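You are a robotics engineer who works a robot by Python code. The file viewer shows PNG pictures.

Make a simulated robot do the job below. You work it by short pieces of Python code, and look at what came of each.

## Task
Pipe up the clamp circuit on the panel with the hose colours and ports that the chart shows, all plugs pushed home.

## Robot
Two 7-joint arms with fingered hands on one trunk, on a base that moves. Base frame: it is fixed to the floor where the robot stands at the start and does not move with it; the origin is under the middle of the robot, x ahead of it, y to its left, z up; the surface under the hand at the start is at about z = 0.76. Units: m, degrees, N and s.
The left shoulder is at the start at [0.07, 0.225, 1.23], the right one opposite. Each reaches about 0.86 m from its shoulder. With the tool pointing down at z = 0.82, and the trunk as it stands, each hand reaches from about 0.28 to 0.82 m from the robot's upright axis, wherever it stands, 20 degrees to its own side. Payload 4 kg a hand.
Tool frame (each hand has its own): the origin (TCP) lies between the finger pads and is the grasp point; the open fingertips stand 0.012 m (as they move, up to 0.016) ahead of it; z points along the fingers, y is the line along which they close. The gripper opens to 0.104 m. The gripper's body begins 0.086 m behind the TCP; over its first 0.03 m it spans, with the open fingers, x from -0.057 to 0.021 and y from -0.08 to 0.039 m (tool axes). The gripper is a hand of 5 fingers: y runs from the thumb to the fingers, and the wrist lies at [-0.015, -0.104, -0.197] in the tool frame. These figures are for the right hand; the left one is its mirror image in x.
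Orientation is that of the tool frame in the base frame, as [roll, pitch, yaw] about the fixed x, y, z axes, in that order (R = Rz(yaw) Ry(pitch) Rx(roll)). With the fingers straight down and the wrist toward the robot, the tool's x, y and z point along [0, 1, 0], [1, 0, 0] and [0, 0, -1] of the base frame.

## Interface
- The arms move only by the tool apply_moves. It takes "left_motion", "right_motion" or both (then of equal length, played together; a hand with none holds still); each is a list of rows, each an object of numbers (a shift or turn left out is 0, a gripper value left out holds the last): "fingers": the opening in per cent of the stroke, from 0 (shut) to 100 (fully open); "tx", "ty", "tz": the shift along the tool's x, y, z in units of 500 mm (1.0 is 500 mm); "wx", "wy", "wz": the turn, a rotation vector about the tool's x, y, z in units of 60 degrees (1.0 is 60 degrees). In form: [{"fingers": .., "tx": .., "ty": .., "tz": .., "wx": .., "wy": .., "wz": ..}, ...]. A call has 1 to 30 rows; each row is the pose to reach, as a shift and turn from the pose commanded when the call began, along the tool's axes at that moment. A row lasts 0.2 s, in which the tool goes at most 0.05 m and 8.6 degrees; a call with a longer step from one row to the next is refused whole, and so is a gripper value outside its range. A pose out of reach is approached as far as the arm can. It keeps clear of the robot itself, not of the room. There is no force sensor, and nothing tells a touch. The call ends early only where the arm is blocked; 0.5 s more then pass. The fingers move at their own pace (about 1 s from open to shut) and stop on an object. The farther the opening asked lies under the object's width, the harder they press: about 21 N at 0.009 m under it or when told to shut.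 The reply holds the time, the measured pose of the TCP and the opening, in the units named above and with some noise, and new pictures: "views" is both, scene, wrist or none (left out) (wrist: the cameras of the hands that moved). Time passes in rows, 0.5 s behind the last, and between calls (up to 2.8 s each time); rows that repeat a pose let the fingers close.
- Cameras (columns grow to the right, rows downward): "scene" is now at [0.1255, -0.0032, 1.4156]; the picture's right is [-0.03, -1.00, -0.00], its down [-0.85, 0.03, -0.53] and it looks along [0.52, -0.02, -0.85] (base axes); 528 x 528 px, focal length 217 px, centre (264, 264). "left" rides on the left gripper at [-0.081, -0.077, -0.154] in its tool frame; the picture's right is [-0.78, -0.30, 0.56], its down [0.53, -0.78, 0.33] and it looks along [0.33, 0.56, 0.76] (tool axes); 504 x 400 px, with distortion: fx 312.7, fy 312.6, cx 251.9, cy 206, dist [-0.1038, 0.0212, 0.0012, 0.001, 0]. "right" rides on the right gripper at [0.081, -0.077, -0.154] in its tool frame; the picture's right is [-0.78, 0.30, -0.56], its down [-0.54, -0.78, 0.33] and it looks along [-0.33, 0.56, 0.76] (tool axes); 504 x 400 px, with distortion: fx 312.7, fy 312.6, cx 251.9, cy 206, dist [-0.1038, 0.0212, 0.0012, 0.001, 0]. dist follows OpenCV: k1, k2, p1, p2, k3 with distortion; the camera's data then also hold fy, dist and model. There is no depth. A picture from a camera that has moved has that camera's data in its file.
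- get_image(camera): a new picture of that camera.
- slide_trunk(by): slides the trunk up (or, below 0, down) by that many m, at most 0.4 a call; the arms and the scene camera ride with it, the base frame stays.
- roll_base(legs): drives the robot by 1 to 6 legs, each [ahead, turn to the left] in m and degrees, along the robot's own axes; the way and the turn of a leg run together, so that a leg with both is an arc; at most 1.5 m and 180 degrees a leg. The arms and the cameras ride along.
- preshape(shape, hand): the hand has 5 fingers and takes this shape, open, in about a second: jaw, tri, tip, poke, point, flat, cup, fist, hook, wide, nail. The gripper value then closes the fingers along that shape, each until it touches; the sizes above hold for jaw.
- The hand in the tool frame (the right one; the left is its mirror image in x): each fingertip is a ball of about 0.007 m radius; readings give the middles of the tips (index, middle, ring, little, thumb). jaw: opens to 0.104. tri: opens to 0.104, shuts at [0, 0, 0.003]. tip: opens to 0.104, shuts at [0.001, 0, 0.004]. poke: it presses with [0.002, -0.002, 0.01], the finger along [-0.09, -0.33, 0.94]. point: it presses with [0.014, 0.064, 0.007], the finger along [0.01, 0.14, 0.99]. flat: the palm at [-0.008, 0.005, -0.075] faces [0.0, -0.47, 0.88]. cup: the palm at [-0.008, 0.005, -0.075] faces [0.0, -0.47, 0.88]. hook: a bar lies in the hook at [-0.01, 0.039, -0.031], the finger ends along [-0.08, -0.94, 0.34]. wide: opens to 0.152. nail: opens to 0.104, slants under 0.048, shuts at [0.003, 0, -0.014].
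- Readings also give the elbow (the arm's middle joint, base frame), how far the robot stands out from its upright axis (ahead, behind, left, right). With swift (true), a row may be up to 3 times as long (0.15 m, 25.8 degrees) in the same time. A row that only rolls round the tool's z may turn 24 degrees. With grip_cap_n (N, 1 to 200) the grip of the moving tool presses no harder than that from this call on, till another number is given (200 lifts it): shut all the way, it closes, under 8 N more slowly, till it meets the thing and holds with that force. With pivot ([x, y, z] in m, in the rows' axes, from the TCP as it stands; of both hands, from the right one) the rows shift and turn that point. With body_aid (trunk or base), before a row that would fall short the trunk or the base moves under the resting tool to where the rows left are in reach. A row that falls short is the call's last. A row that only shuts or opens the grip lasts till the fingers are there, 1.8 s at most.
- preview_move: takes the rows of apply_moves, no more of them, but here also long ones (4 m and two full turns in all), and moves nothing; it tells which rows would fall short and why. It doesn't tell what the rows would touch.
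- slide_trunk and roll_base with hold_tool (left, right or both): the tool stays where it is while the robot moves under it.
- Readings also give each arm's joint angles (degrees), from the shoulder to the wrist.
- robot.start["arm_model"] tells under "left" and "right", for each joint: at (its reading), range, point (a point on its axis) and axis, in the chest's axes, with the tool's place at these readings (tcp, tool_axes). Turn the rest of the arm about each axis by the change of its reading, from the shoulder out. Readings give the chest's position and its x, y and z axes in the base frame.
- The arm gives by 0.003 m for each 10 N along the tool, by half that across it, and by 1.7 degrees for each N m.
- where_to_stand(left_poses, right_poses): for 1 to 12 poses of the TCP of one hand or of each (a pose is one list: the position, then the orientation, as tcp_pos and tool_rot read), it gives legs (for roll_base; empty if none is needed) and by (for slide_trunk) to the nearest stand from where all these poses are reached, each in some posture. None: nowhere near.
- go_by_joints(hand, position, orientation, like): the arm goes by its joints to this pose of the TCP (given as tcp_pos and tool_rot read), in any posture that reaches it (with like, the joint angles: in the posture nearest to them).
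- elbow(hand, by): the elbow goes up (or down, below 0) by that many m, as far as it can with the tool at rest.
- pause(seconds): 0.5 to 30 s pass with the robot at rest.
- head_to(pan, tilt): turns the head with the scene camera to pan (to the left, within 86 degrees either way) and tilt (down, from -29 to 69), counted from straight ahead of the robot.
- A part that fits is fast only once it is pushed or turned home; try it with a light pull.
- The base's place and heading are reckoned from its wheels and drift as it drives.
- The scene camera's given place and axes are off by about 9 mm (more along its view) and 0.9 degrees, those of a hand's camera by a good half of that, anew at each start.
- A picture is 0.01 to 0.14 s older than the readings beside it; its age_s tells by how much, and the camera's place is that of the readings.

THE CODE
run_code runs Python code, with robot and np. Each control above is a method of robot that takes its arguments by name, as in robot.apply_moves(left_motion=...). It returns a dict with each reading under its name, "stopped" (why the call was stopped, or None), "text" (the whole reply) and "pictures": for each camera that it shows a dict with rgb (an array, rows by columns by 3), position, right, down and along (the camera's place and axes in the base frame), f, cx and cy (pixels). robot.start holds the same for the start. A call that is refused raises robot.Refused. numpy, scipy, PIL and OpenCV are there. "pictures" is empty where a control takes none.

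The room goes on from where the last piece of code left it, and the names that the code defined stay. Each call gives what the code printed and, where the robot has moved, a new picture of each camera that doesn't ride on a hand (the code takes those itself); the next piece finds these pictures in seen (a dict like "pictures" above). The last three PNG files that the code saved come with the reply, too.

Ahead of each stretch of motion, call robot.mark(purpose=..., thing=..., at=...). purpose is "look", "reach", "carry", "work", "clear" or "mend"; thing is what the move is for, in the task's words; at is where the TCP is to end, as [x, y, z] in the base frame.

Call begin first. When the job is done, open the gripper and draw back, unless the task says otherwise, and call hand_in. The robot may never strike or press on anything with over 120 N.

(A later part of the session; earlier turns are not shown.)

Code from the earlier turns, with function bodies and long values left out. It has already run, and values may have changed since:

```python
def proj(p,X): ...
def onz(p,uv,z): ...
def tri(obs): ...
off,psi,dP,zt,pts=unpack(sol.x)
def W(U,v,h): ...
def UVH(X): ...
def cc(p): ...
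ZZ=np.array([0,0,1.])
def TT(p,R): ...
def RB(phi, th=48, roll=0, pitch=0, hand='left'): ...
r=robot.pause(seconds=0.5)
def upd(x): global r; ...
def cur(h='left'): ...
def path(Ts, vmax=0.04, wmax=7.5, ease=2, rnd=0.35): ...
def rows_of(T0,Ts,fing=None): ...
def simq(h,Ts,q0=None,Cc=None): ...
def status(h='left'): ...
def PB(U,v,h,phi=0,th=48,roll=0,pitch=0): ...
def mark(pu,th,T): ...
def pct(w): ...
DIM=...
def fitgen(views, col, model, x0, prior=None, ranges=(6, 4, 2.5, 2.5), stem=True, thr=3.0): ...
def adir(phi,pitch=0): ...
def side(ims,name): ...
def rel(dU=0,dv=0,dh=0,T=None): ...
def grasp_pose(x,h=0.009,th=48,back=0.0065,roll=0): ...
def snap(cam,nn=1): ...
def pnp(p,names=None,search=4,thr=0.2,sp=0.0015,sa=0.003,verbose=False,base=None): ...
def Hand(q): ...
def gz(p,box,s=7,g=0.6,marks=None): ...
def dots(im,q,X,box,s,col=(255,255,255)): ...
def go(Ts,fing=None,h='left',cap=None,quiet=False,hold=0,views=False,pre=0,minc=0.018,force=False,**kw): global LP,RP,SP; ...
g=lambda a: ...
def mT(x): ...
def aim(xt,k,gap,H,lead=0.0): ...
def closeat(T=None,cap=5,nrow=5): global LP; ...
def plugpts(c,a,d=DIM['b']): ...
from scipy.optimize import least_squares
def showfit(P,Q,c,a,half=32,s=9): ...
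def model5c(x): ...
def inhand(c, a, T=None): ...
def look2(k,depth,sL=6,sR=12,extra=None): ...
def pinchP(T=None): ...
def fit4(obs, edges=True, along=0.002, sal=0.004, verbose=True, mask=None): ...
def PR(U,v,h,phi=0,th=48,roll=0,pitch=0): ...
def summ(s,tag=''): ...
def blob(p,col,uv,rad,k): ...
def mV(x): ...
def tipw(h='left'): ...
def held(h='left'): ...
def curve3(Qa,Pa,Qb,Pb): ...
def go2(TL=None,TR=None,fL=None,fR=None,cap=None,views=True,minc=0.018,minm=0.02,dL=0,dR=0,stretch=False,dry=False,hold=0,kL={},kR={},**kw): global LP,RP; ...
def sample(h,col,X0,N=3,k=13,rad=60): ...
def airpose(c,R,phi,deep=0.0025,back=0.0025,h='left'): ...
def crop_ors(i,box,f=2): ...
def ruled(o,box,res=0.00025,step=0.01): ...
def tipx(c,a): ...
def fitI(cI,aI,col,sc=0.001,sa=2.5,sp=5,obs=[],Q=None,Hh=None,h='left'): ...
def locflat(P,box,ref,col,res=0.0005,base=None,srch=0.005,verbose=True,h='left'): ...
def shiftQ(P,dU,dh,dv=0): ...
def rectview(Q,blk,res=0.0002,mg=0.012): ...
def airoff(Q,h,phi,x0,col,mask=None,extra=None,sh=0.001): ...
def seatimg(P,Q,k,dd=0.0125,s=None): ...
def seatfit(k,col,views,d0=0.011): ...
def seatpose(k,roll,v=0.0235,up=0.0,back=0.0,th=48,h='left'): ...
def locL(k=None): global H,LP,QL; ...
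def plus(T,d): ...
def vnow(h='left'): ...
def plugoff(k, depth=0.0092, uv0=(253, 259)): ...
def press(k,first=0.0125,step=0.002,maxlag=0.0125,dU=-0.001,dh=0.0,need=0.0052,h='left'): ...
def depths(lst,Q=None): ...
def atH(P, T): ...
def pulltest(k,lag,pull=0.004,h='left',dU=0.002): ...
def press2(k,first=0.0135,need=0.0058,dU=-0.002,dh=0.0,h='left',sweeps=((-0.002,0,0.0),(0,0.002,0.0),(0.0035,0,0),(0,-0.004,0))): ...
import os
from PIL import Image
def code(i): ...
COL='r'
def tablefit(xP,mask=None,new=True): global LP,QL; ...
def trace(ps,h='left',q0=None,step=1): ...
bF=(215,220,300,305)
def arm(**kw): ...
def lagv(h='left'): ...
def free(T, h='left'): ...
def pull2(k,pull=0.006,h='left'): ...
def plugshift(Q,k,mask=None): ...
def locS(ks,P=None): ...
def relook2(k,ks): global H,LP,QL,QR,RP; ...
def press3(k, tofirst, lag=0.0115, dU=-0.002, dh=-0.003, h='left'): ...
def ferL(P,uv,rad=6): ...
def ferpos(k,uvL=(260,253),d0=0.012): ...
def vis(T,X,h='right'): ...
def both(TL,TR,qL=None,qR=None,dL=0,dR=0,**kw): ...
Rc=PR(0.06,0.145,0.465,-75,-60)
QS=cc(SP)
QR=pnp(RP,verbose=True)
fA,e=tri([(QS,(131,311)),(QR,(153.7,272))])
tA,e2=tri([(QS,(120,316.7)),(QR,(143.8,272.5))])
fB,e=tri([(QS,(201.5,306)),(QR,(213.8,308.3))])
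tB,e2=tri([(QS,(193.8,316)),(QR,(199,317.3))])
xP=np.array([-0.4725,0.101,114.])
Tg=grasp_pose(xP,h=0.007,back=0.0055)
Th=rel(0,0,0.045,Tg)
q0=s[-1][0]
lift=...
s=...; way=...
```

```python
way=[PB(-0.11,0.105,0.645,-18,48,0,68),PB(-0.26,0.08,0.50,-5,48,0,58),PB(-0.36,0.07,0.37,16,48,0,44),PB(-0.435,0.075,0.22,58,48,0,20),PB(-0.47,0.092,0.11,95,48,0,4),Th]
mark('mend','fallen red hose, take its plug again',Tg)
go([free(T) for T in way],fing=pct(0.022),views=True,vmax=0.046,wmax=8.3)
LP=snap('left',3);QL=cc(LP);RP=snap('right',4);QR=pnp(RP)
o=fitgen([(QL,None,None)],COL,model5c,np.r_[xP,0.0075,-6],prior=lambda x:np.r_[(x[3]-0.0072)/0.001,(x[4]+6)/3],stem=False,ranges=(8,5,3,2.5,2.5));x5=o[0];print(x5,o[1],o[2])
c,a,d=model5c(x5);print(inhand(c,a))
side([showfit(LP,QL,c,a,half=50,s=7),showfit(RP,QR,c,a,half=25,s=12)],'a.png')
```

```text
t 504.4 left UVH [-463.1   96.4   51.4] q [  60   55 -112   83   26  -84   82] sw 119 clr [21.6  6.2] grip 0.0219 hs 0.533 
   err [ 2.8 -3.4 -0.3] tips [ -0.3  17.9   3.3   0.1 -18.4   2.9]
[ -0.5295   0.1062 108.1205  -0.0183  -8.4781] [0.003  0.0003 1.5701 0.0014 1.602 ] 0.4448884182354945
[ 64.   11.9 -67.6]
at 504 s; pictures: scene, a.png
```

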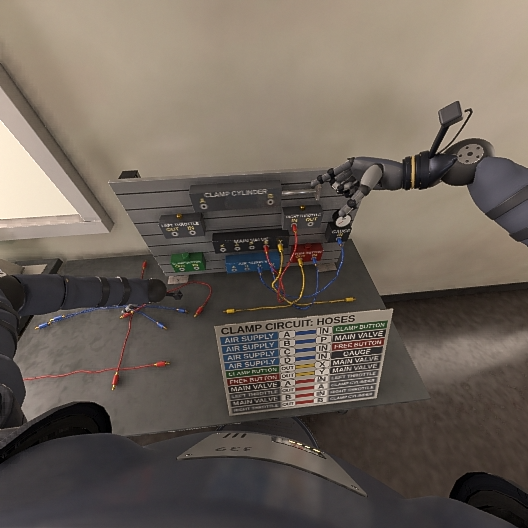

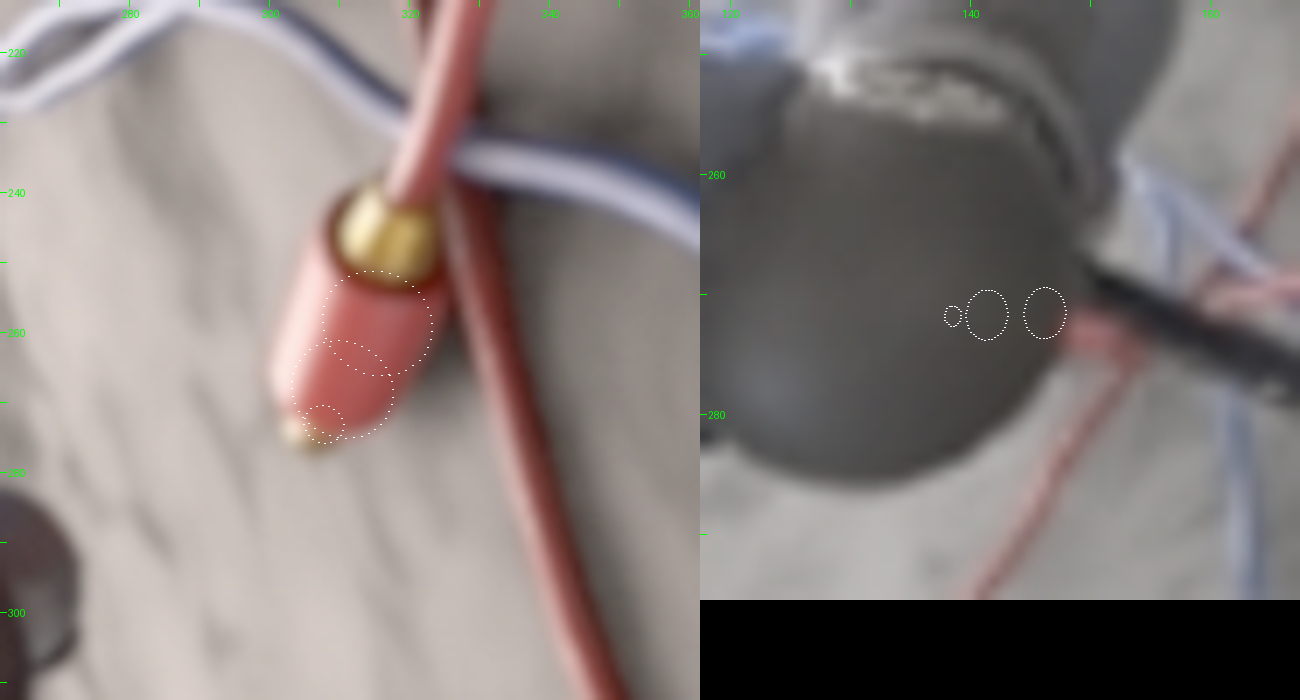

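```python
for nm,uv,uvS in (('fer',(317,246),(131,311)),('tip',(305.5,273.5),(120,316.7))):
    X,e=tri([(QL,uv),(QS,uvS)]);print(nm,np.round(UVH(X)*1000,1),np.round(e,4))
    for hh in (0.004,0.006,0.008,0.010,0.012): print('   ',hh,np.round(UVH(onz(QL,uv,zt+hh))*1000,1))
def md(x): return W(x[0],x[1],x[3]),adir(x[2],x[4]),DIM['b']
def pr(x):
    c,a,d=md(x);return np.r_[(proj(QL,c-a*0.0165)-(317,246))/0.7,(proj(QL,c+a*0.0255)-(305.5,273.5))/0.7,(x[0]+0.4725)/0.002,(x[1]-0.101)/0.002,(x[3]-0.0075)/0.0015,(x[4]+6)/3,(x[2]-114)/4]
x5=least_squares(pr,np.r_[xP,0.0075,-6],x_scale=[.001,.001,1,.001,1]).x;print(x5,pr(x5).round(1))
c,a,d=md(x5);showfit(LP,QL,c,a,half=50,s=7).save('a.png')
```

```text
fer [-459.1   92.7    8.2] [0.0011 0.0011]
    0.004 [-466.2   93.5    4. ]
    0.006 [-462.    93.5    6. ]
    0.008 [-457.8   93.6    8. ]
    0.01 [-453.7   93.6   10. ]
    0.012 [-449.5   93.6   12. ]
tip [-494.7  109.7    5.2] [0.0006 0.0006]
    0.004 [-496.6  110.3    4. ]
    0.006 [-491.7  110.     6. ]
    0.008 [-486.9  109.6    8. ]
    0.01 [-482.   109.3   10. ]
    0.012 [-477.2  109.    12. ]
[ -0.472    0.1001 113.4844   0.0069  -5.3881] [-0.1  0.1  0.   0.1  0.2 -0.4 -0.4  0.2 -0.1]
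at 504 s; pictures: a.png
```

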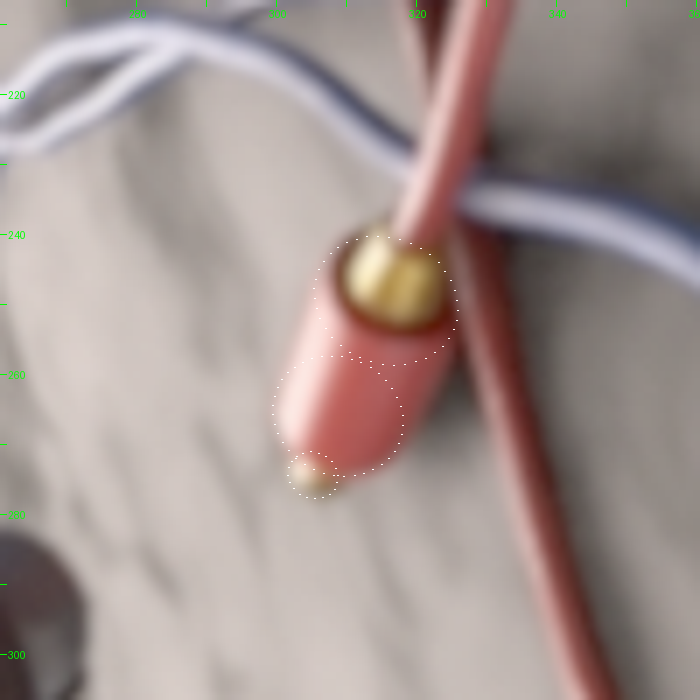

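```python
Tg=grasp_pose(x5[:3],h=0.0068,back=0.0035);a0=adir(x5[2])
go([free(plus(rel(0,0,0.016,Tg),a0*0.007)),free(plus(rel(0,0,0.003,Tg),a0*0.005)),free(Tg)],views=True,vmax=0.012,minc=0.012,rnd=0.2)
LP=snap('left',2);QL=cc(LP);c,a,d=md(x5);print(inhand(c,a),ferL(LP,(255,259),8),np.round(lagv()*1000,1))
showfit(LP,QL,c,a,half=45,s=8).save('a.png')
```

```text
t 505.8 left UVH [-468.7   96.1    9.3] q [  55   51 -111   74   25  -79   84] sw 122 clr [22.5  6.3] grip 0.0219 hs 0.533 
   err [-0.7 -1.7  0.4] tips [ -0.3  17.9   3.3   0.1 -18.4   2.9]
[ 2.4 -2.1 -0.3] [253.3933 260.5299] [-0.1  2.6 -2.6]
at 506 s; pictures: scene, a.png
```

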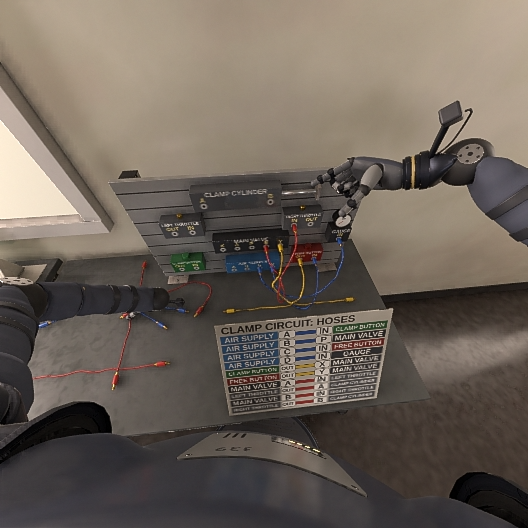

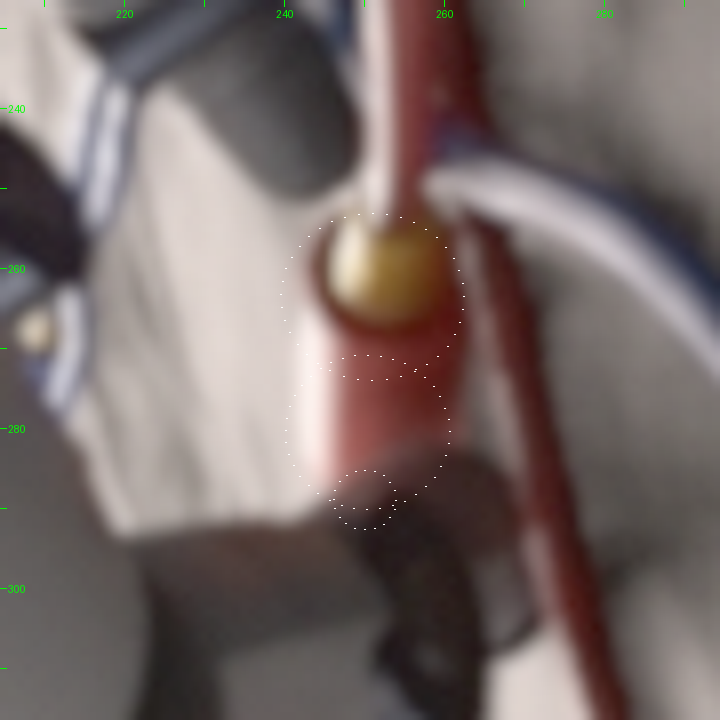

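```python
closeat(rel(0,0,-0.0005),cap=5,nrow=5);t_grip=r['time'];print(tipw(),np.round(lagv()*1000,1),ferL(LP,(254,256),8))
gz(LP,bF,s=8).save('a.png');os.remove('t.png')
lift=[rel(0,0,0.03),PB(-0.48,0.09,0.12,85,48,0,10),PB(-0.47,0.07,0.26,52,48,0,35),PB(-0.41,0.06,0.40,20,48,0,56),PB(-0.31,0.065,0.525,-6,48,0,68),PB(-0.13,0.10,0.655,-20,48,0,75),PB(0.10,0.125,0.765,-25,48,0,77)]
s=trace(path([cur()]+lift,vmax=0.035,wmax=7.5,ease=5),step=2)
```

```text
t 507.5 left UVH [-468.5   95.9    9.8] q [  55   51 -111   74   25  -79   84] sw 122 clr [22.5  6.3] grip 0.0047 hs 0.533 
tips [ -1.8   9.9   5.    0.7 -12.4   3. ]
22.3 [-0.3  2.7 -3.6] [254.3298 259.8841]
0 [-469   96   16] True [  56   52 -111   75   25  -80   84] [22.4  6.3] 121
2 [-470   95   44] True [  59   56 -112   83   23  -82   82] [21.8  6.6] 120
4 [-474   93   78] True [  62   61 -116   92   14  -83   77] [20.6  7.9] 121
6 [-479   90  119] True [  67   68 -121  102    1  -82   70] [20.5 13.6] 123
8 [-477   83  167] True [  70   74 -124  110  -13  -83   62] [20.9 15.8] 124
10 [-473   76  217] True [  74   82 -127  115  -27  -79   54] [22.6 17.5] 125
12 [-465   70  268] True [  76   90 -127  119  -43  -70   48] [25.3 23.9] 123
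14 [-444   66  322] True [  78   98 -124  122  -59  -60   49] [ 28. 100.] 120
16 [-420   62  376] True [  79  105 -120  122  -78  -50   57] [ 30.1 100. ] 116
18 [-384   61  432] True [  80  108 -113  122  -96  -43   71] [ 30.4 100. ] 111
20 [-342   63  485] True [  80  108 -105  123 -111  -40   86] [31.  13.7] 105
22 [-295   68  535] True [  81  106  -98  124 -119  -38   96] [31.5 16.8] 100
24 [-240   79  575] True [  85  102  -94  129 -114  -32   93] [29.3 13.7] 95
26 [-186   89  615] True [  89   96  -91  133 -105  -26   85] [28.  13.4] 90
28 [-130   99  653] True [ 93  88 -87 135 -88 -22  71] [ 27.7 100. ] 87
30 [-69 107 684] True [ 98  76 -86 135 -56 -22  41] [ 27.8 100. ] 86
32 [ -8 113 714] True [106  63 -90 133 -36 -28  24] [ 29.2 100. ] 89
34 [ 49 119 740] True [112  52 -92 128 -28 -33  19] [ 31.5 100. ] 94
36 [ 85 123 758] True [114  44 -92 124 -24 -35  17] [ 32.9 100. ] 97
38 [100 125 765] True [115  41 -92 122 -23 -36  17] [ 32.9 100. ] 98
at 508 s; pictures: scene, a.png
```

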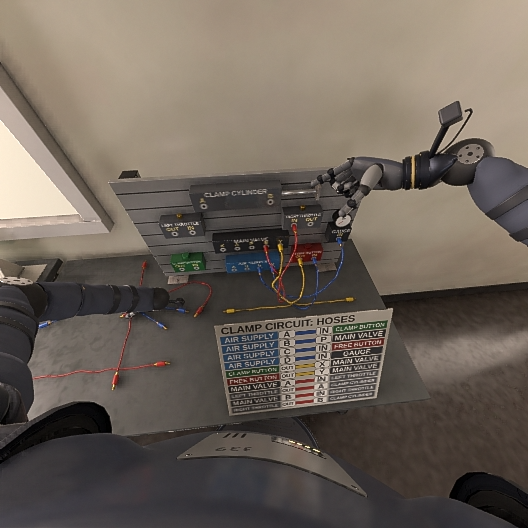

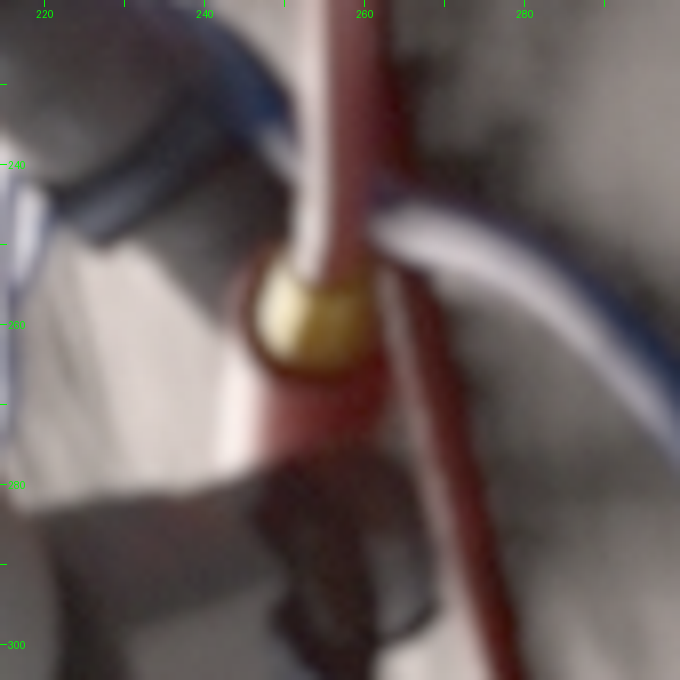

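```python
lift[-1]=PB(0.10,0.133,0.765,-25,48,0,77);lift[-2]=PB(-0.13,0.105,0.66,-20,48,0,75)
mark('carry','red hose to RIGHT THROTTLE OUT and CLAMP CYLINDER B',lift[-1])
go([free(T) for T in lift],views=True,vmax=0.035,wmax=7.5,ease=5);print(tipw(),r['time']-t_grip)
RP=snap('right',1)
Q=cc(RP);Xf=pinchP();line=np.array([Xf-ZZ*d for d in np.arange(0.05,0.46,0.01)])
im=dots(Image.fromarray(g(RP['rgb'])).resize((1008,800),Image.BICUBIC),Q,line,(0,0),2,(0,255,0))
side([im,gz(LP,bF,s=5)],'a.png');os.remove('t.png')
```

```text
t 516.6 left UVH [101.9 136.3 767.1] q [115  41 -91 124 -20 -37  14] sw 98 clr [ 32.8 100. ] grip 0.0028 hs 0.533 
   err [ 1.6  6.  -1.4] tips [ -1.8   9.9   5.    0.9 -13.5   4.2]
23.4 9.100000000000023
at 517 s; pictures: scene, a.png
```

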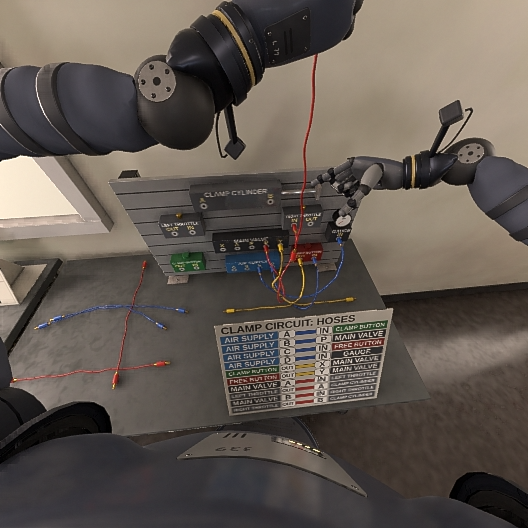

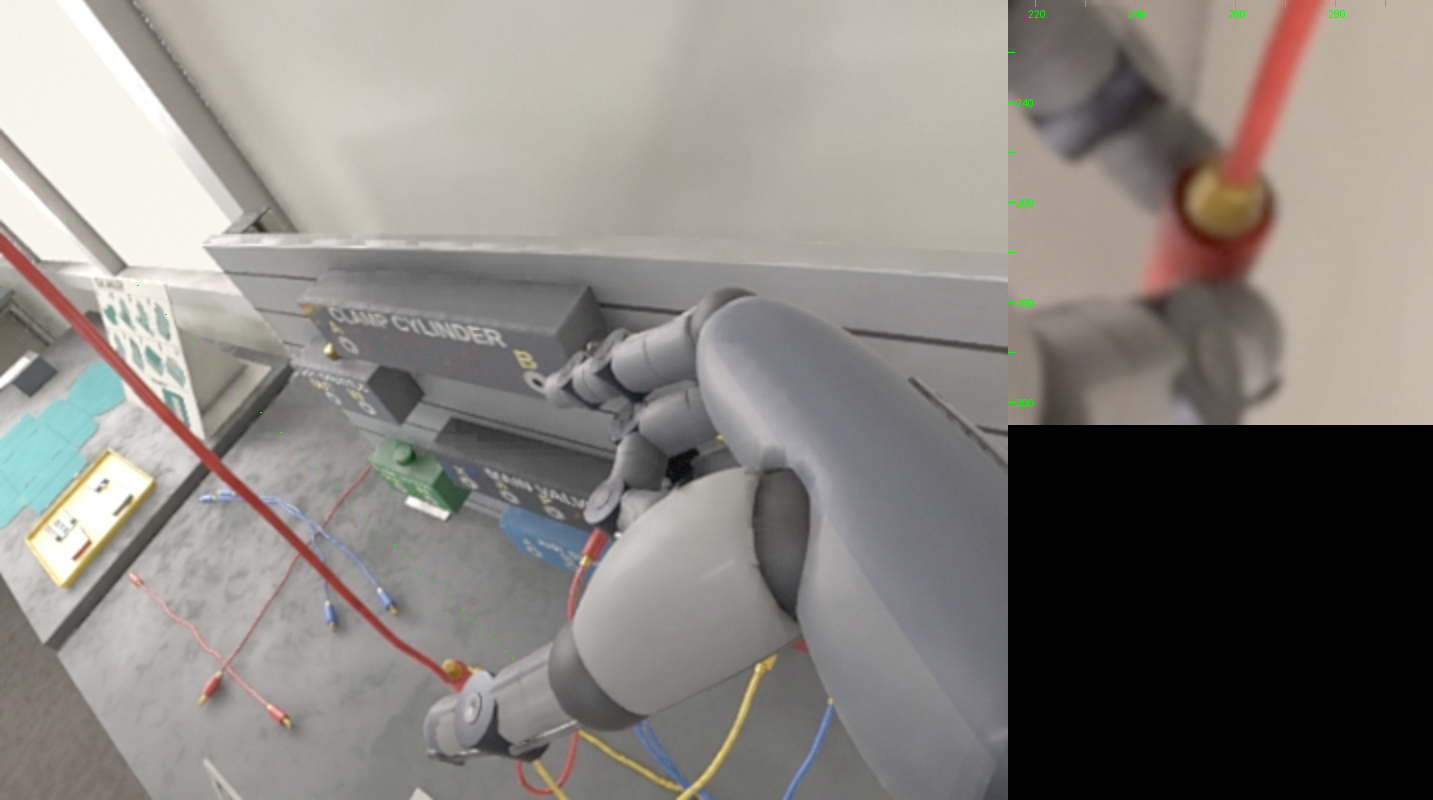

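```python
QS=cc(dict(seen['scene'],cam='scene'))
pS=[(316,55),(314,85),(311,115),(307,145),(304,175),(303,205),(299,228)];pR=[(0,120),(50,171),(100,225),(150,271),(200,323),(225,335)]
cv=[c_[0] for c_ in curve3(Q,pR,QS,pS) if len(c_)];print(cv)
cv=np.array(cv)/1000;o_=np.argsort(cv[:,2]);hp=np.array([np.interp(0.485,cv[o_,2],cv[o_,j]) for j in range(3)]);print(hp)
if abs(hp[0]-0.1)<0.04 and abs(hp[1]-0.15)<0.035:
    Rr=Rc[:3,:3];Tr=TT(W(hp[0],hp[1],0.487)+Rr[:,2]*0.047,Rr);zz=Rr[:,2]*[1,1,0]
    mark('reach','red hose near its free plug',Tr)
    T0=cur('right');ps=path([T0,plus(Tr,-zz*0.07),Tr],vmax=0.025,ease=1);ps+=[Tr]*5
    f=[pct(0.1)]*(len(ps)-6)+[0]*6
    upd(arm(right_motion=rows_of(T0,ps,f),grip_cap_n=8,views='wrist'));status('right');print(tipw('right'),tipw(),r['time']-t_grip)
    RP=dict(r['pictures']['right'],cam='right',t=r['time'])
    Image.fromarray(g(RP['rgb'])).resize((1008,800),Image.BICUBIC).save('a.png')
```

```text
[array([ 99., 146., 596.]), array([ 99., 148., 565.]), array([101., 151., 525.]), array([105., 153., 480.])]
[0.1046 0.1528 0.485 ]
t 520.6 right UVH [ 65.4 162.4 465.1] q [ 81  47 -75 110 111 -37  44] sw 80 clr [ 22.9 100. ] grip 0.0558 hs 0.533 
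67.6 23.4 13.100000000000023
at 521 s; pictures: scene, a.png
```

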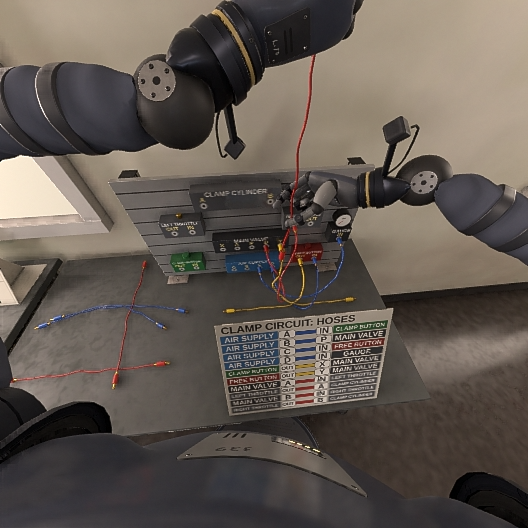

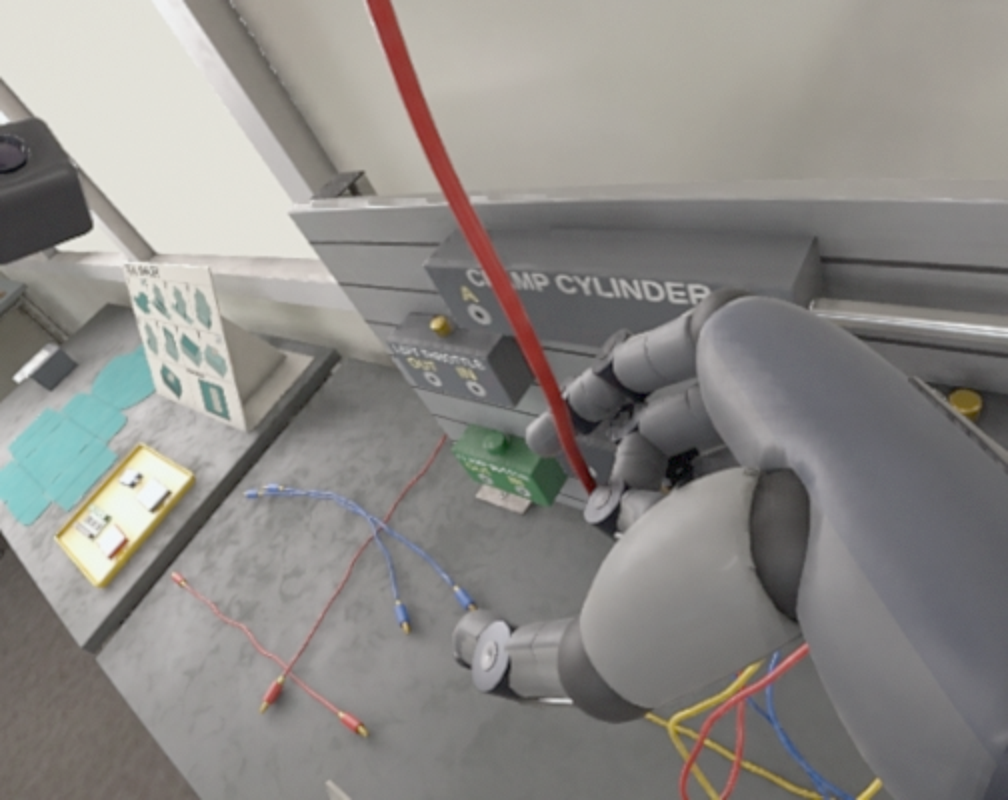

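```python
upd(arm(right_motion=[dict(fingers=0)],grip_cap_n=8,views='wrist'));print(tipw('right'),tipw(),r['time']-t_grip)
i0=Image.fromarray(g(r['pictures']['right']['rgb']))
if tipw('right')<14 and held():
    dn=[PB(0.115,0.12,0.67,-22,48,0,68),PB(0.135,0.09,0.53,-14,48,3,42),PB(0.165,0.062,0.385,-6,48,6,12),PB(0.185,0.052,0.293,-3,48,8,-4)]
    Rw=[PR(0.2,0.16,0.455,-75,-60),PR(0.31,0.16,0.42,-75,-60),PR(0.355,0.16,0.385,-75,-60)]
    mark('carry','red hose plug to RIGHT THROTTLE OUT',dn[-1])
    go2([free(T) for T in dn],Rw,vmax=0.033,wmax=7,dL=2,ease=3,kR=dict(vmax=0.026));print(r['time']-t_grip)
    QR=pnp(RP,verbose=True);QL=pnp(LP,names=['CB','MP']);
    if not QL.get('f_'): QL=locS(['RI','MY','G'])
    H=Hand(QL)
    side(look2('RO',-0.02),'a.png')
    side([i0,Image.fromarray(g(LP['rgb'])),Image.fromarray(g(RP['rgb']))],'b.png')
```

```text
9.0 23.4 17.399999999999977
t 530.0 left UVH [188.7  54.4 292.2] q [  86   18 -104   97   22  -40   25] sw 97 clr [7.6 8. ] grip 0.0026 hs 0.537 
   err [ 1.1  1.3 -2.2] tipw 22.8
t 530.0 right UVH [354.9 162.3 382.8] q [ 63  62 -61  75 141 -70  -8] sw 79 clr [17.7 50.4] grip 0.0 hs 0.537 
   err [-0.1  2.3 -2.2] tipw 9.8
22.5
pnp right ['CA', 'CB', 'RO'] shift mm [-1.   0.1  0.2] deg [-0.05  0.03  0.01] rms 0.06
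camera shift [ 2. -0.] [[-1.9, 0.0], [-2.6, 0.1]]
at 531 s; pictures: scene, a.png, b.png
```

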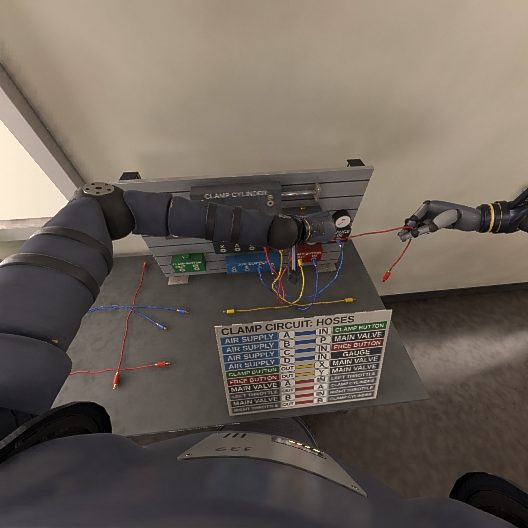

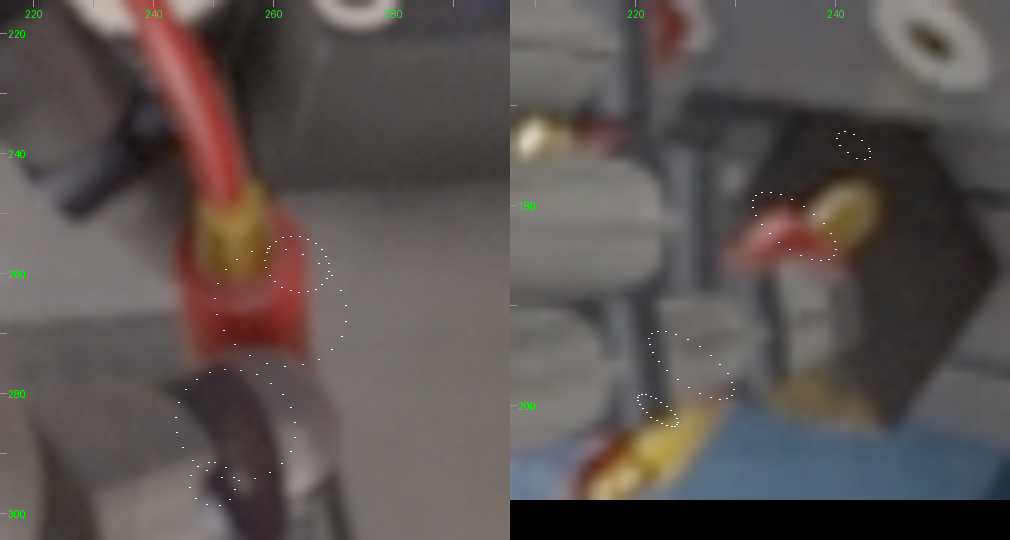

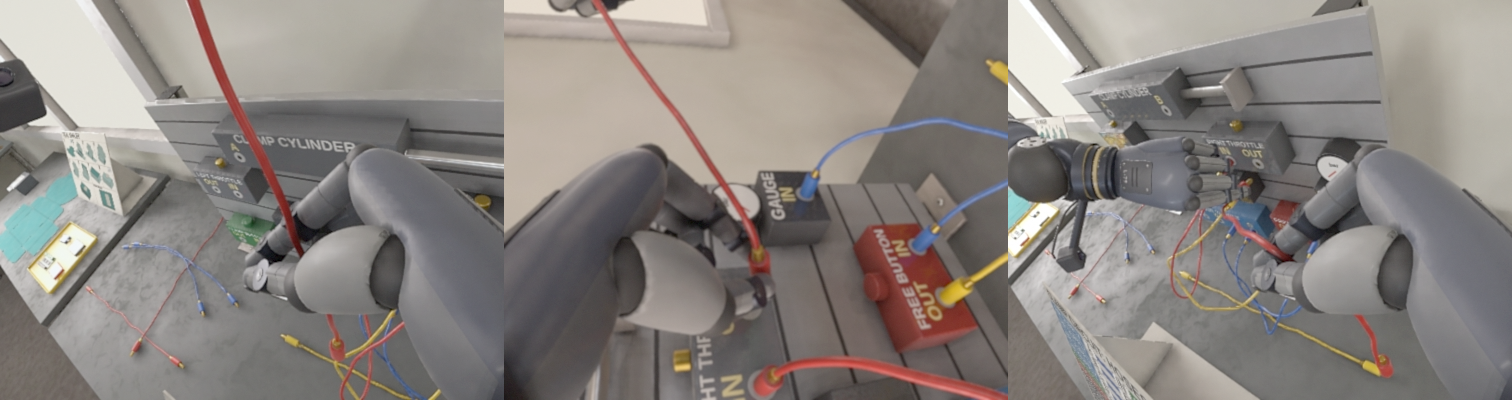

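```python
fL=ferL(LP,(253.5,254.5),8);sR=ferL(RP,(240.8,180.8),4);print(fL,sR)
xm,xe=fit4([(QL,0.0435,fL,0.8),(QR,0.0060,sR,0.5)],along=0.002,sal=0.002)
xt=(xm+2*xe)/3;c,a,d=mT(xt);print(inhand(c,a,H),np.round(UVH(pts['RO'])*1000,1));i0=look2('RO',-0.022,extra=plugpts(c,a))
side(i0,'b.png')
if abs(xt[3])<12 and abs(xt[4])<18 and np.abs(xm-xe)[:3].max()<0.003:
    T=aim(xt,'RO',0.004,H)
    go([T],views=True,vmax=0.008,wmax=5,minc=0.012,cap=5)
    RP=snap('right',1);QR=pnp(RP,names=['CA','CB','LO','LI']);QL=locS(['RI','MY','G']);H=Hand(QL)
    side(look2('RO',-0.004),'a.png');print(tipw(),r['time']-t_grip)
```

```text
[253.586  254.2489] [241.2685 180.7623]
points [191.9  24.2 284.4] [ -3.4 -10.2] [ 0.1  0.4 -0.3  0.   0.9 -0.4 -0.3 -0.3 -0.5]
edges  [191.   23.8 281.8] [ -1.  -12.9] [ 0.7 -0.7  0.9  1.8  1.2 -1.   0.2 -1.4 -0.7]
[ 1.7  1.1 -1.9] [186.3   0.  286.8]
t 535.3 left UVH [184.8  35.4 291. ] q [  80   18 -102   96    5  -46   27] sw 94 clr [5.2 8. ] grip 0.0008 hs 0.537 
   err [-0.  -0.7  1.2] tips [-2.4  3.8  2.5 -0.3 -6.1  1.5]
camera shift [ 1.7 -0.7] [[-1.3, 0.3], [-1.9, 1.4], [-3.0, 0.5]]
9.9 27.799999999999955
at 536 s; pictures: scene, b.png, a.png
```

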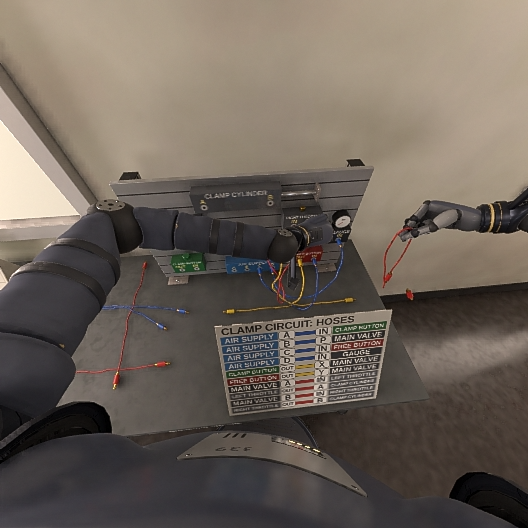

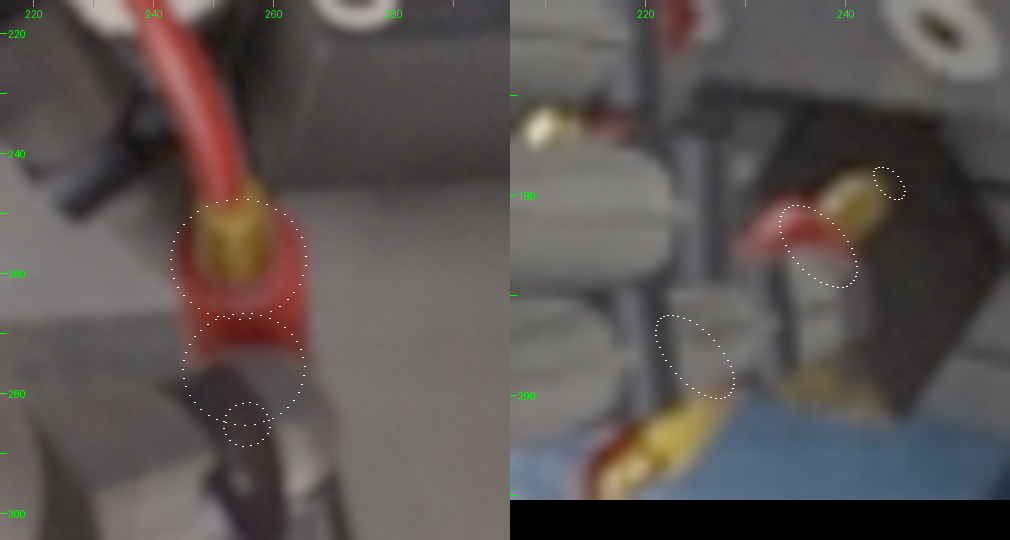

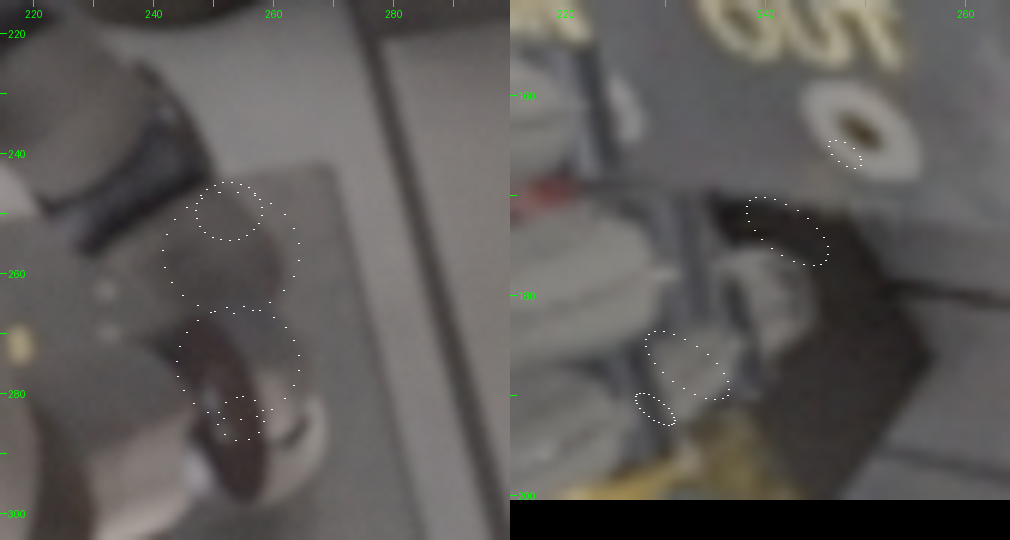

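```python
upd(robot.pause(seconds=6))
LP=snap('left',1);RP=snap('right',1);SP=snap('scene',1);QS=cc(SP);QR=pnp(RP);QL=cc(LP);print(r['time'],tipw('right'))
side([gz(SP,(350,190,450,320),s=5),Image.fromarray(g(LP['rgb'])).resize((630,500)),Image.fromarray(g(RP['rgb'])).resize((630,500))],'a.png');os.remove('t.png')
```

```text
545.5 9.8
at 547 s; pictures: scene, a.png
```

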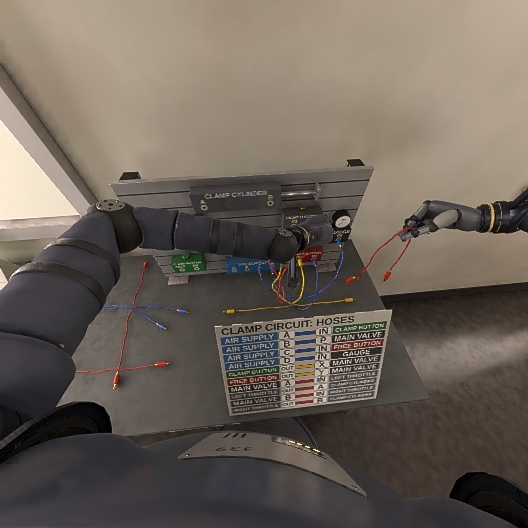

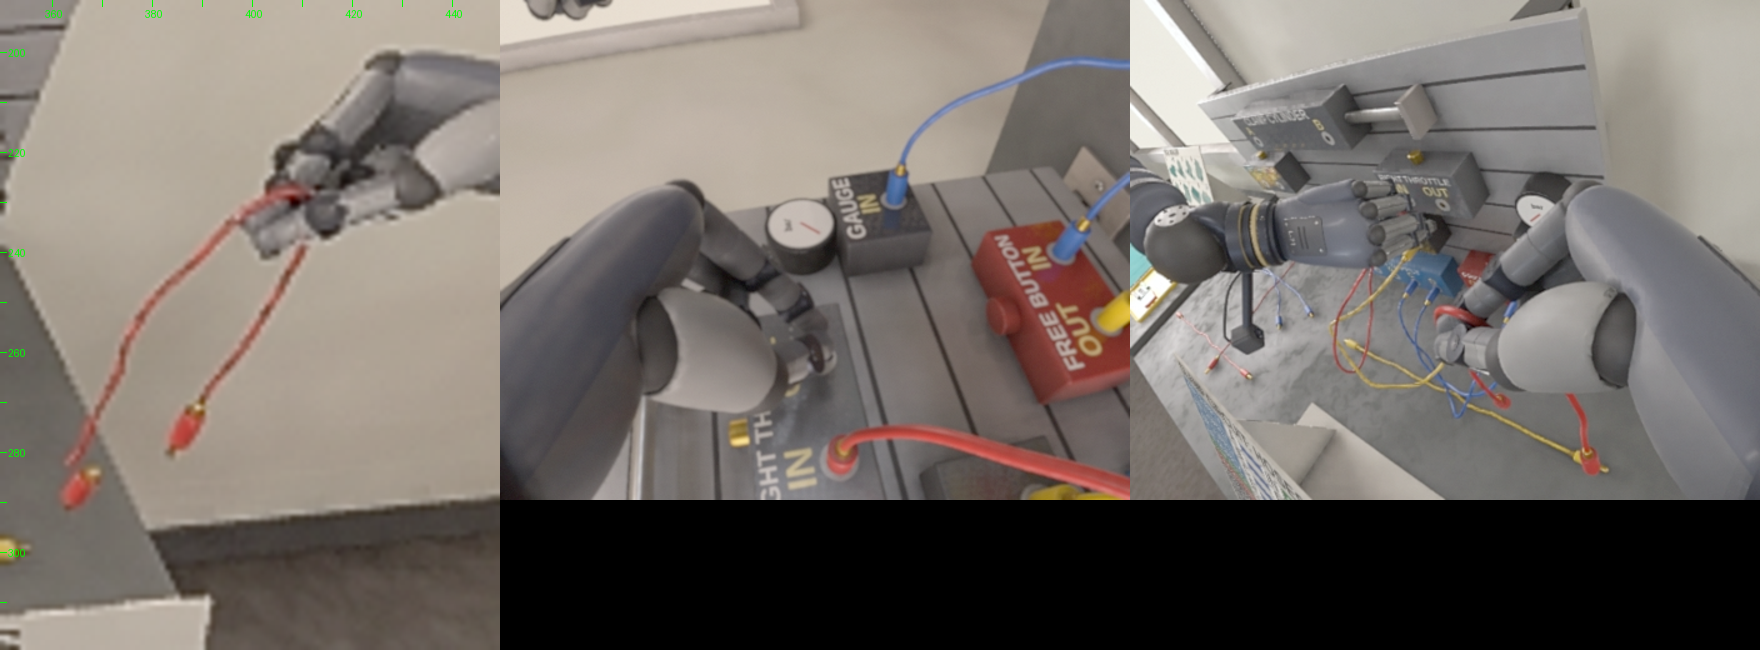

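```python
for nm,uS,uR in (('Y',(387,275),(369,369)),('X',(365,287),(297,320))):
    X,e=tri([(QS,uS),(QR,uR)]);print(nm,np.round(UVH(X)*1000),np.round(e,3))
for ph,th in ((-180,-60),(-160,-60),(-140,-60),(-160,-45),(-120,-60)):
    A=PR(0.22,0.15,0.57,ph,th);B=PR(0.28,0.17,0.42,ph,th);C=PR(0.19,0.15,0.50,ph,th)
    s=simq('right',path([cur('right'),A,B,C]));summ(s,str((ph,th)));print('    RO px at B',vis(B,pts['RO']))
for PHI in (50,70,90,110):
    for P_ in ((0.21,0.125,0.30),(0.19,0.18,0.34)):
        T=TT(W(*P_),RB(PHI,48,0,-88));s=simq('left',path([cur(),rel(-0.04,0.04,0.03),T]));summ(s,'L %d'%PHI)
```

```text
Y [398. 159. 207.] [0. 0.]
X [318. 165. 200.] [0.022 0.022]
(-180, -60) n 22 ok False margin [59 48 58  6 23  2  2] clr [17.7 51. ] sw [79, 84, 86, 81, 80, 95, 87, 94] 94 q [  99   25  -88  131   40 -113  170] dqmax 29
    RO px at B [135. 394.]
(-160, -60) n 19 ok False margin [77 62 67  2 23  6 14] clr [ 17.9 100. ] sw [79, 82, 85, 84, 81, 79, 82, 84, 82, 82] 82 q [  87   39  -76  138   29 -109  158] dqmax 27
    RO px at B [148. 331.]
(-140, -60) n 17 ok True margin [78 70 71  4 23 38 29] clr [ 18. 100.] sw [79, 81, 83, 82, 79, 81, 86, 82, 81] 81 q [ 85  55 -73 138  35 -77 143] dqmax 25
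    RO px at B [173. 279.]
(-160, -45) n 19 ok True margin [67 59 65  8 23  5 20] clr [ 17.9 100. ] sw [79, 82, 83, 82, 80, 82, 85, 86, 86, 87] 87 q [  97   36  -78  130   49 -110  152] dqmax 22
    RO px at B [100. 307.]
(-120, -60) n 14 ok True margin [79 68 69 13 23 49 53] clr [ 18.1 100. ] sw [79, 80, 81, 79, 84, 86, 82] 82 q [ 84  65 -73 131  52 -47 119] dqmax 25
    RO px at B [207. 238.]
L 50 n 17 ok True margin [ 87  42  45  34  91  62 120] clr [4.9 6.1] sw [93, 92, 90, 87, 85, 82, 79, 76, 74] 74 q [ 70  21 -79  89  73 -40  52] dqmax 6
L 50 n 17 ok True margin [ 87  42  45  33  99  61 106] clr [4.9 8.9] sw [93, 92, 90, 87, 84, 81, 77, 74, 72] 72 q [ 70  26 -76 105  65 -48  66] dqmax 6
L 70 n 18 ok True margin [ 88  42  45  34 126  57  88] clr [4.9 8.9] sw [93, 92, 87, 83, 79, 75, 70, 66, 62] 61 q [ 59  19 -69 100  38 -56  84] dqmax 6
L 70 n 18 ok True margin [ 88  42  45  30 128  48  81] clr [4.9 8.9] sw [93, 92, 87, 83, 79, 74, 70, 65, 61] 60 q [ 59  21 -67 114  36 -67  91] dqmax 6
L 90 n 20 ok True margin [ 88  34  45  33 149  39  72] clr [4.9 8.8] sw [93, 91, 86, 81, 76, 71, 65, 60, 55, 50] 49 q [ 50  11 -63 104  15 -76 100] dqmax 5
L 90 n 20 ok True margin [ 88  34  45  27 148  26  68] clr [4.9 8.8] sw [93, 91, 86, 81, 76, 71, 65, 60, 54, 49] 48 q [ 50  11 -63 117  15 -89 104] dqmax 5
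L 110 n 21 ok True margin [ 88  23  45  33 158  22  62] clr [2.6 8.9] sw [93, 88, 79, 70, 61, 51, 41] 38 q [ 44   0 -61 102  -4 -93 110] dqmax 6
L 110 n 21 ok True margin [ 88  22  45  30 158   9  62] clr [2.4 8.9] sw [93, 88, 79, 70, 60, 51, 41] 37 q [  44   -1  -62  114   -5 -106  110] dqmax 6
at 547 s; pictures: none, as the robot has not moved
```

```python
PHI=60;a0=adir(PHI);Rl=RB(PHI,48,0,-88)
A=PR(0.275,0.15,0.535,-78,-60);Xh=np.array([0.245,0.157,0.295])
Tso=TT(W(*Xh)+a0*0.06+ZZ*0.006,Rl)
Lw=[PB(0.175,0.07,0.31,12,48,4,-15),Tso]
_=go2(Lw,[A],dry=True,wmax=7,ease=4,kR=dict(vmax=0.012,ease=5))
mark('mend','hanging plug of the red hose',TT(W(*Xh),Rl))
go2([free(T) for T in Lw],[free(A,'right')],fL=pct(0.028),wmax=7,ease=3,kR=dict(vmax=0.012,ease=5))
upd(robot.pause(seconds=12))
o2,ps2=sample('left','r',W(*Xh),N=3,k=11,rad=90);print(o2,[p['t'] for p in ps2])
LP=ps2[-1];RP=snap('right',1);SP=snap('scene',1);QR=pnp(RP);QL=pnp(LP,verbose=True);QS=cc(SP)
side([Image.fromarray(g(LP['rgb'])).resize((756,600)),Image.fromarray(g(RP['rgb'])).resize((756,600))],'a.png')
```

```text
L n 20 ok True margin [ 83  39  45  46 109  59 100] clr [5.2 7.4] sw [94, 94, 94, 91, 87, 83, 79, 76, 72, 70] 70 q [ 65  24 -75  98  54 -46  72] dqmax 8
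R n 20 ok True margin [ 90  83  86  56  23  45 153] clr [17.9 50.4] sw [78, 78, 77, 76, 75, 74, 73, 72, 71, 71] 71 q [ 80  60 -61  88 134 -64  19] dqmax 1
mutual 0.112 at 6/20 end 0.124
t 552.2 left UVH [194.7 126.2 301.4] q [ 65  24 -75  98  54 -46  72] sw 71 clr [16.6  8. ] grip 0.0272 hs 0.541 
   err [ 0.2 -1.5  0.2] tipw 43.5
t 552.2 right UVH [274.  149.1 533.9] q [ 79  59 -60  88 133 -65  19] sw 71 clr [ 29.5 100. ] grip 0.0 hs 0.541 
   err [-1.1  0.1  0.1] tipw 9.8
[array([315.6, 218.5]), array([316.3, 217.4]), array([315.8, 217.6])] [565.5, 566.1, 566.6]
no ports
at 567 s; pictures: scene, a.png
```

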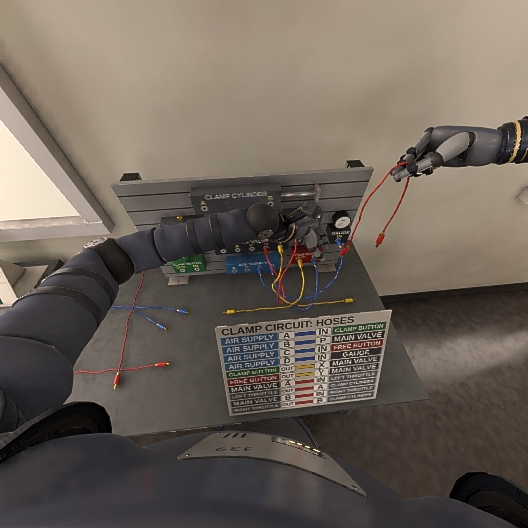

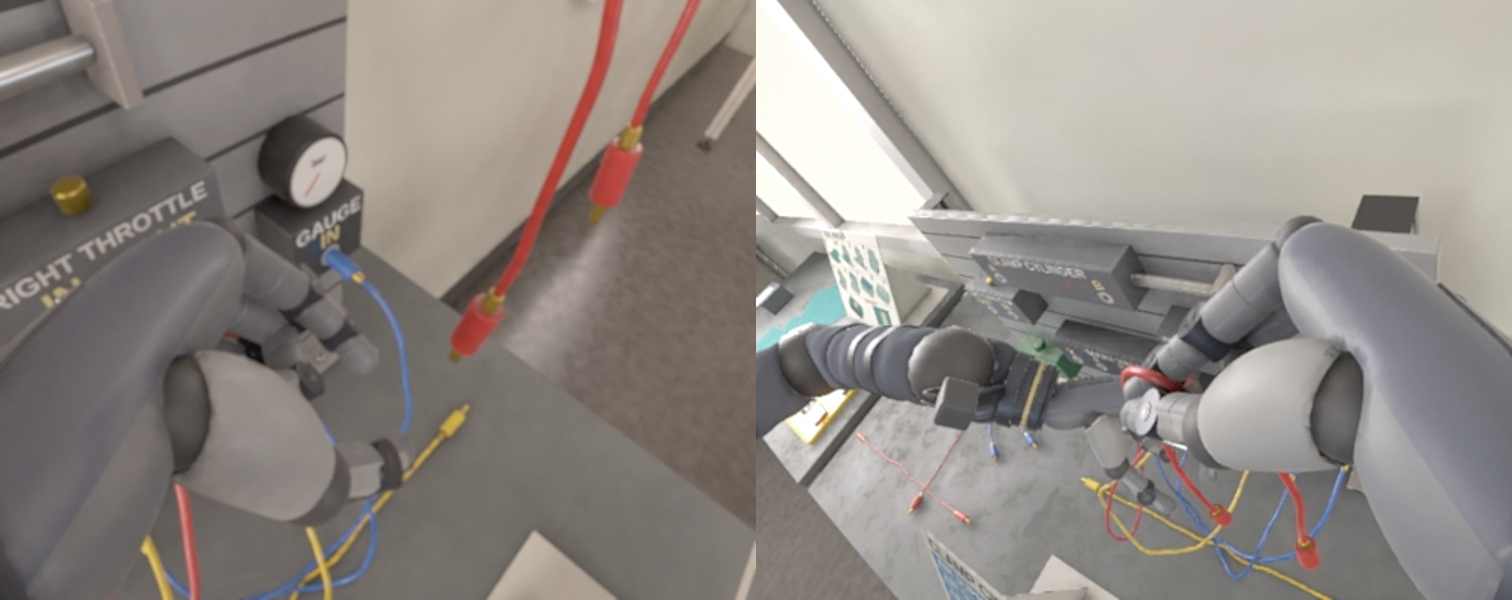

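```python
LP=snap('left',2);RP=snap('right',2);SP=snap('scene',3);QS=cc(SP);QR=pnp(RP,verbose=True);QL=locS(['G']);print(r['time'])
bL=blob(LP,'r',(316,218),30,11)[0];bR=blob(RP,'r',(310,343),20,9)[0];bS=blob(SP,'r',(346,249),10,4)[0];print(bL,bR,bS)
for obs in ([(QL,bL),(QR,bR)],[(QL,bL),(QS,bS)],[(QL,bL),(QR,bR),(QS,bS)]):
    X,e=tri(obs);print(np.round(UVH(X)*1000,1),np.round(e,4))
o=fitgen([(QL,None,None),(QR,None,None)],'r',mV,np.r_[UVH(X),0,0],prior=lambda x:np.r_[x[3]/15,x[4]/15],stem=False);print(o[0],o[1],o[2]);xv=o[0]
c,a,d=mV(xv);side([showfit(LP,QL,c,a,half=36,s=7),showfit(RP,QR,c,a,half=25,s=10),showfit(SP,QS,c,a,half=15,s=16)],'a.png')
```

```text
pnp right ['CA', 'CB', 'LO', 'LI', 'MX', 'MA'] shift mm [ 0.2  0.  -0.2] deg [-0.13  0.1  -0.01] rms 0.05
camera shift [ 4.6 -4. ] [[-4.6, 4.0]]
566.6
[315.7439 217.9395] [309.1607 343.0893] [344.9355 250.4839]
[240.3 139.7 319.2] [0.0004 0.0004]
[243.8 138.2 315. ] [0.0003 0.0003]
[241.  140.1 318.9] [0.001  0.0008 0.0015]
[ 0.2402  0.1397  0.3205 -2.4762 -5.8117] [0.0002 0.0001 0.0002 1.0777 0.4532] 0.4213541279015385
at 567 s; pictures: a.png
```

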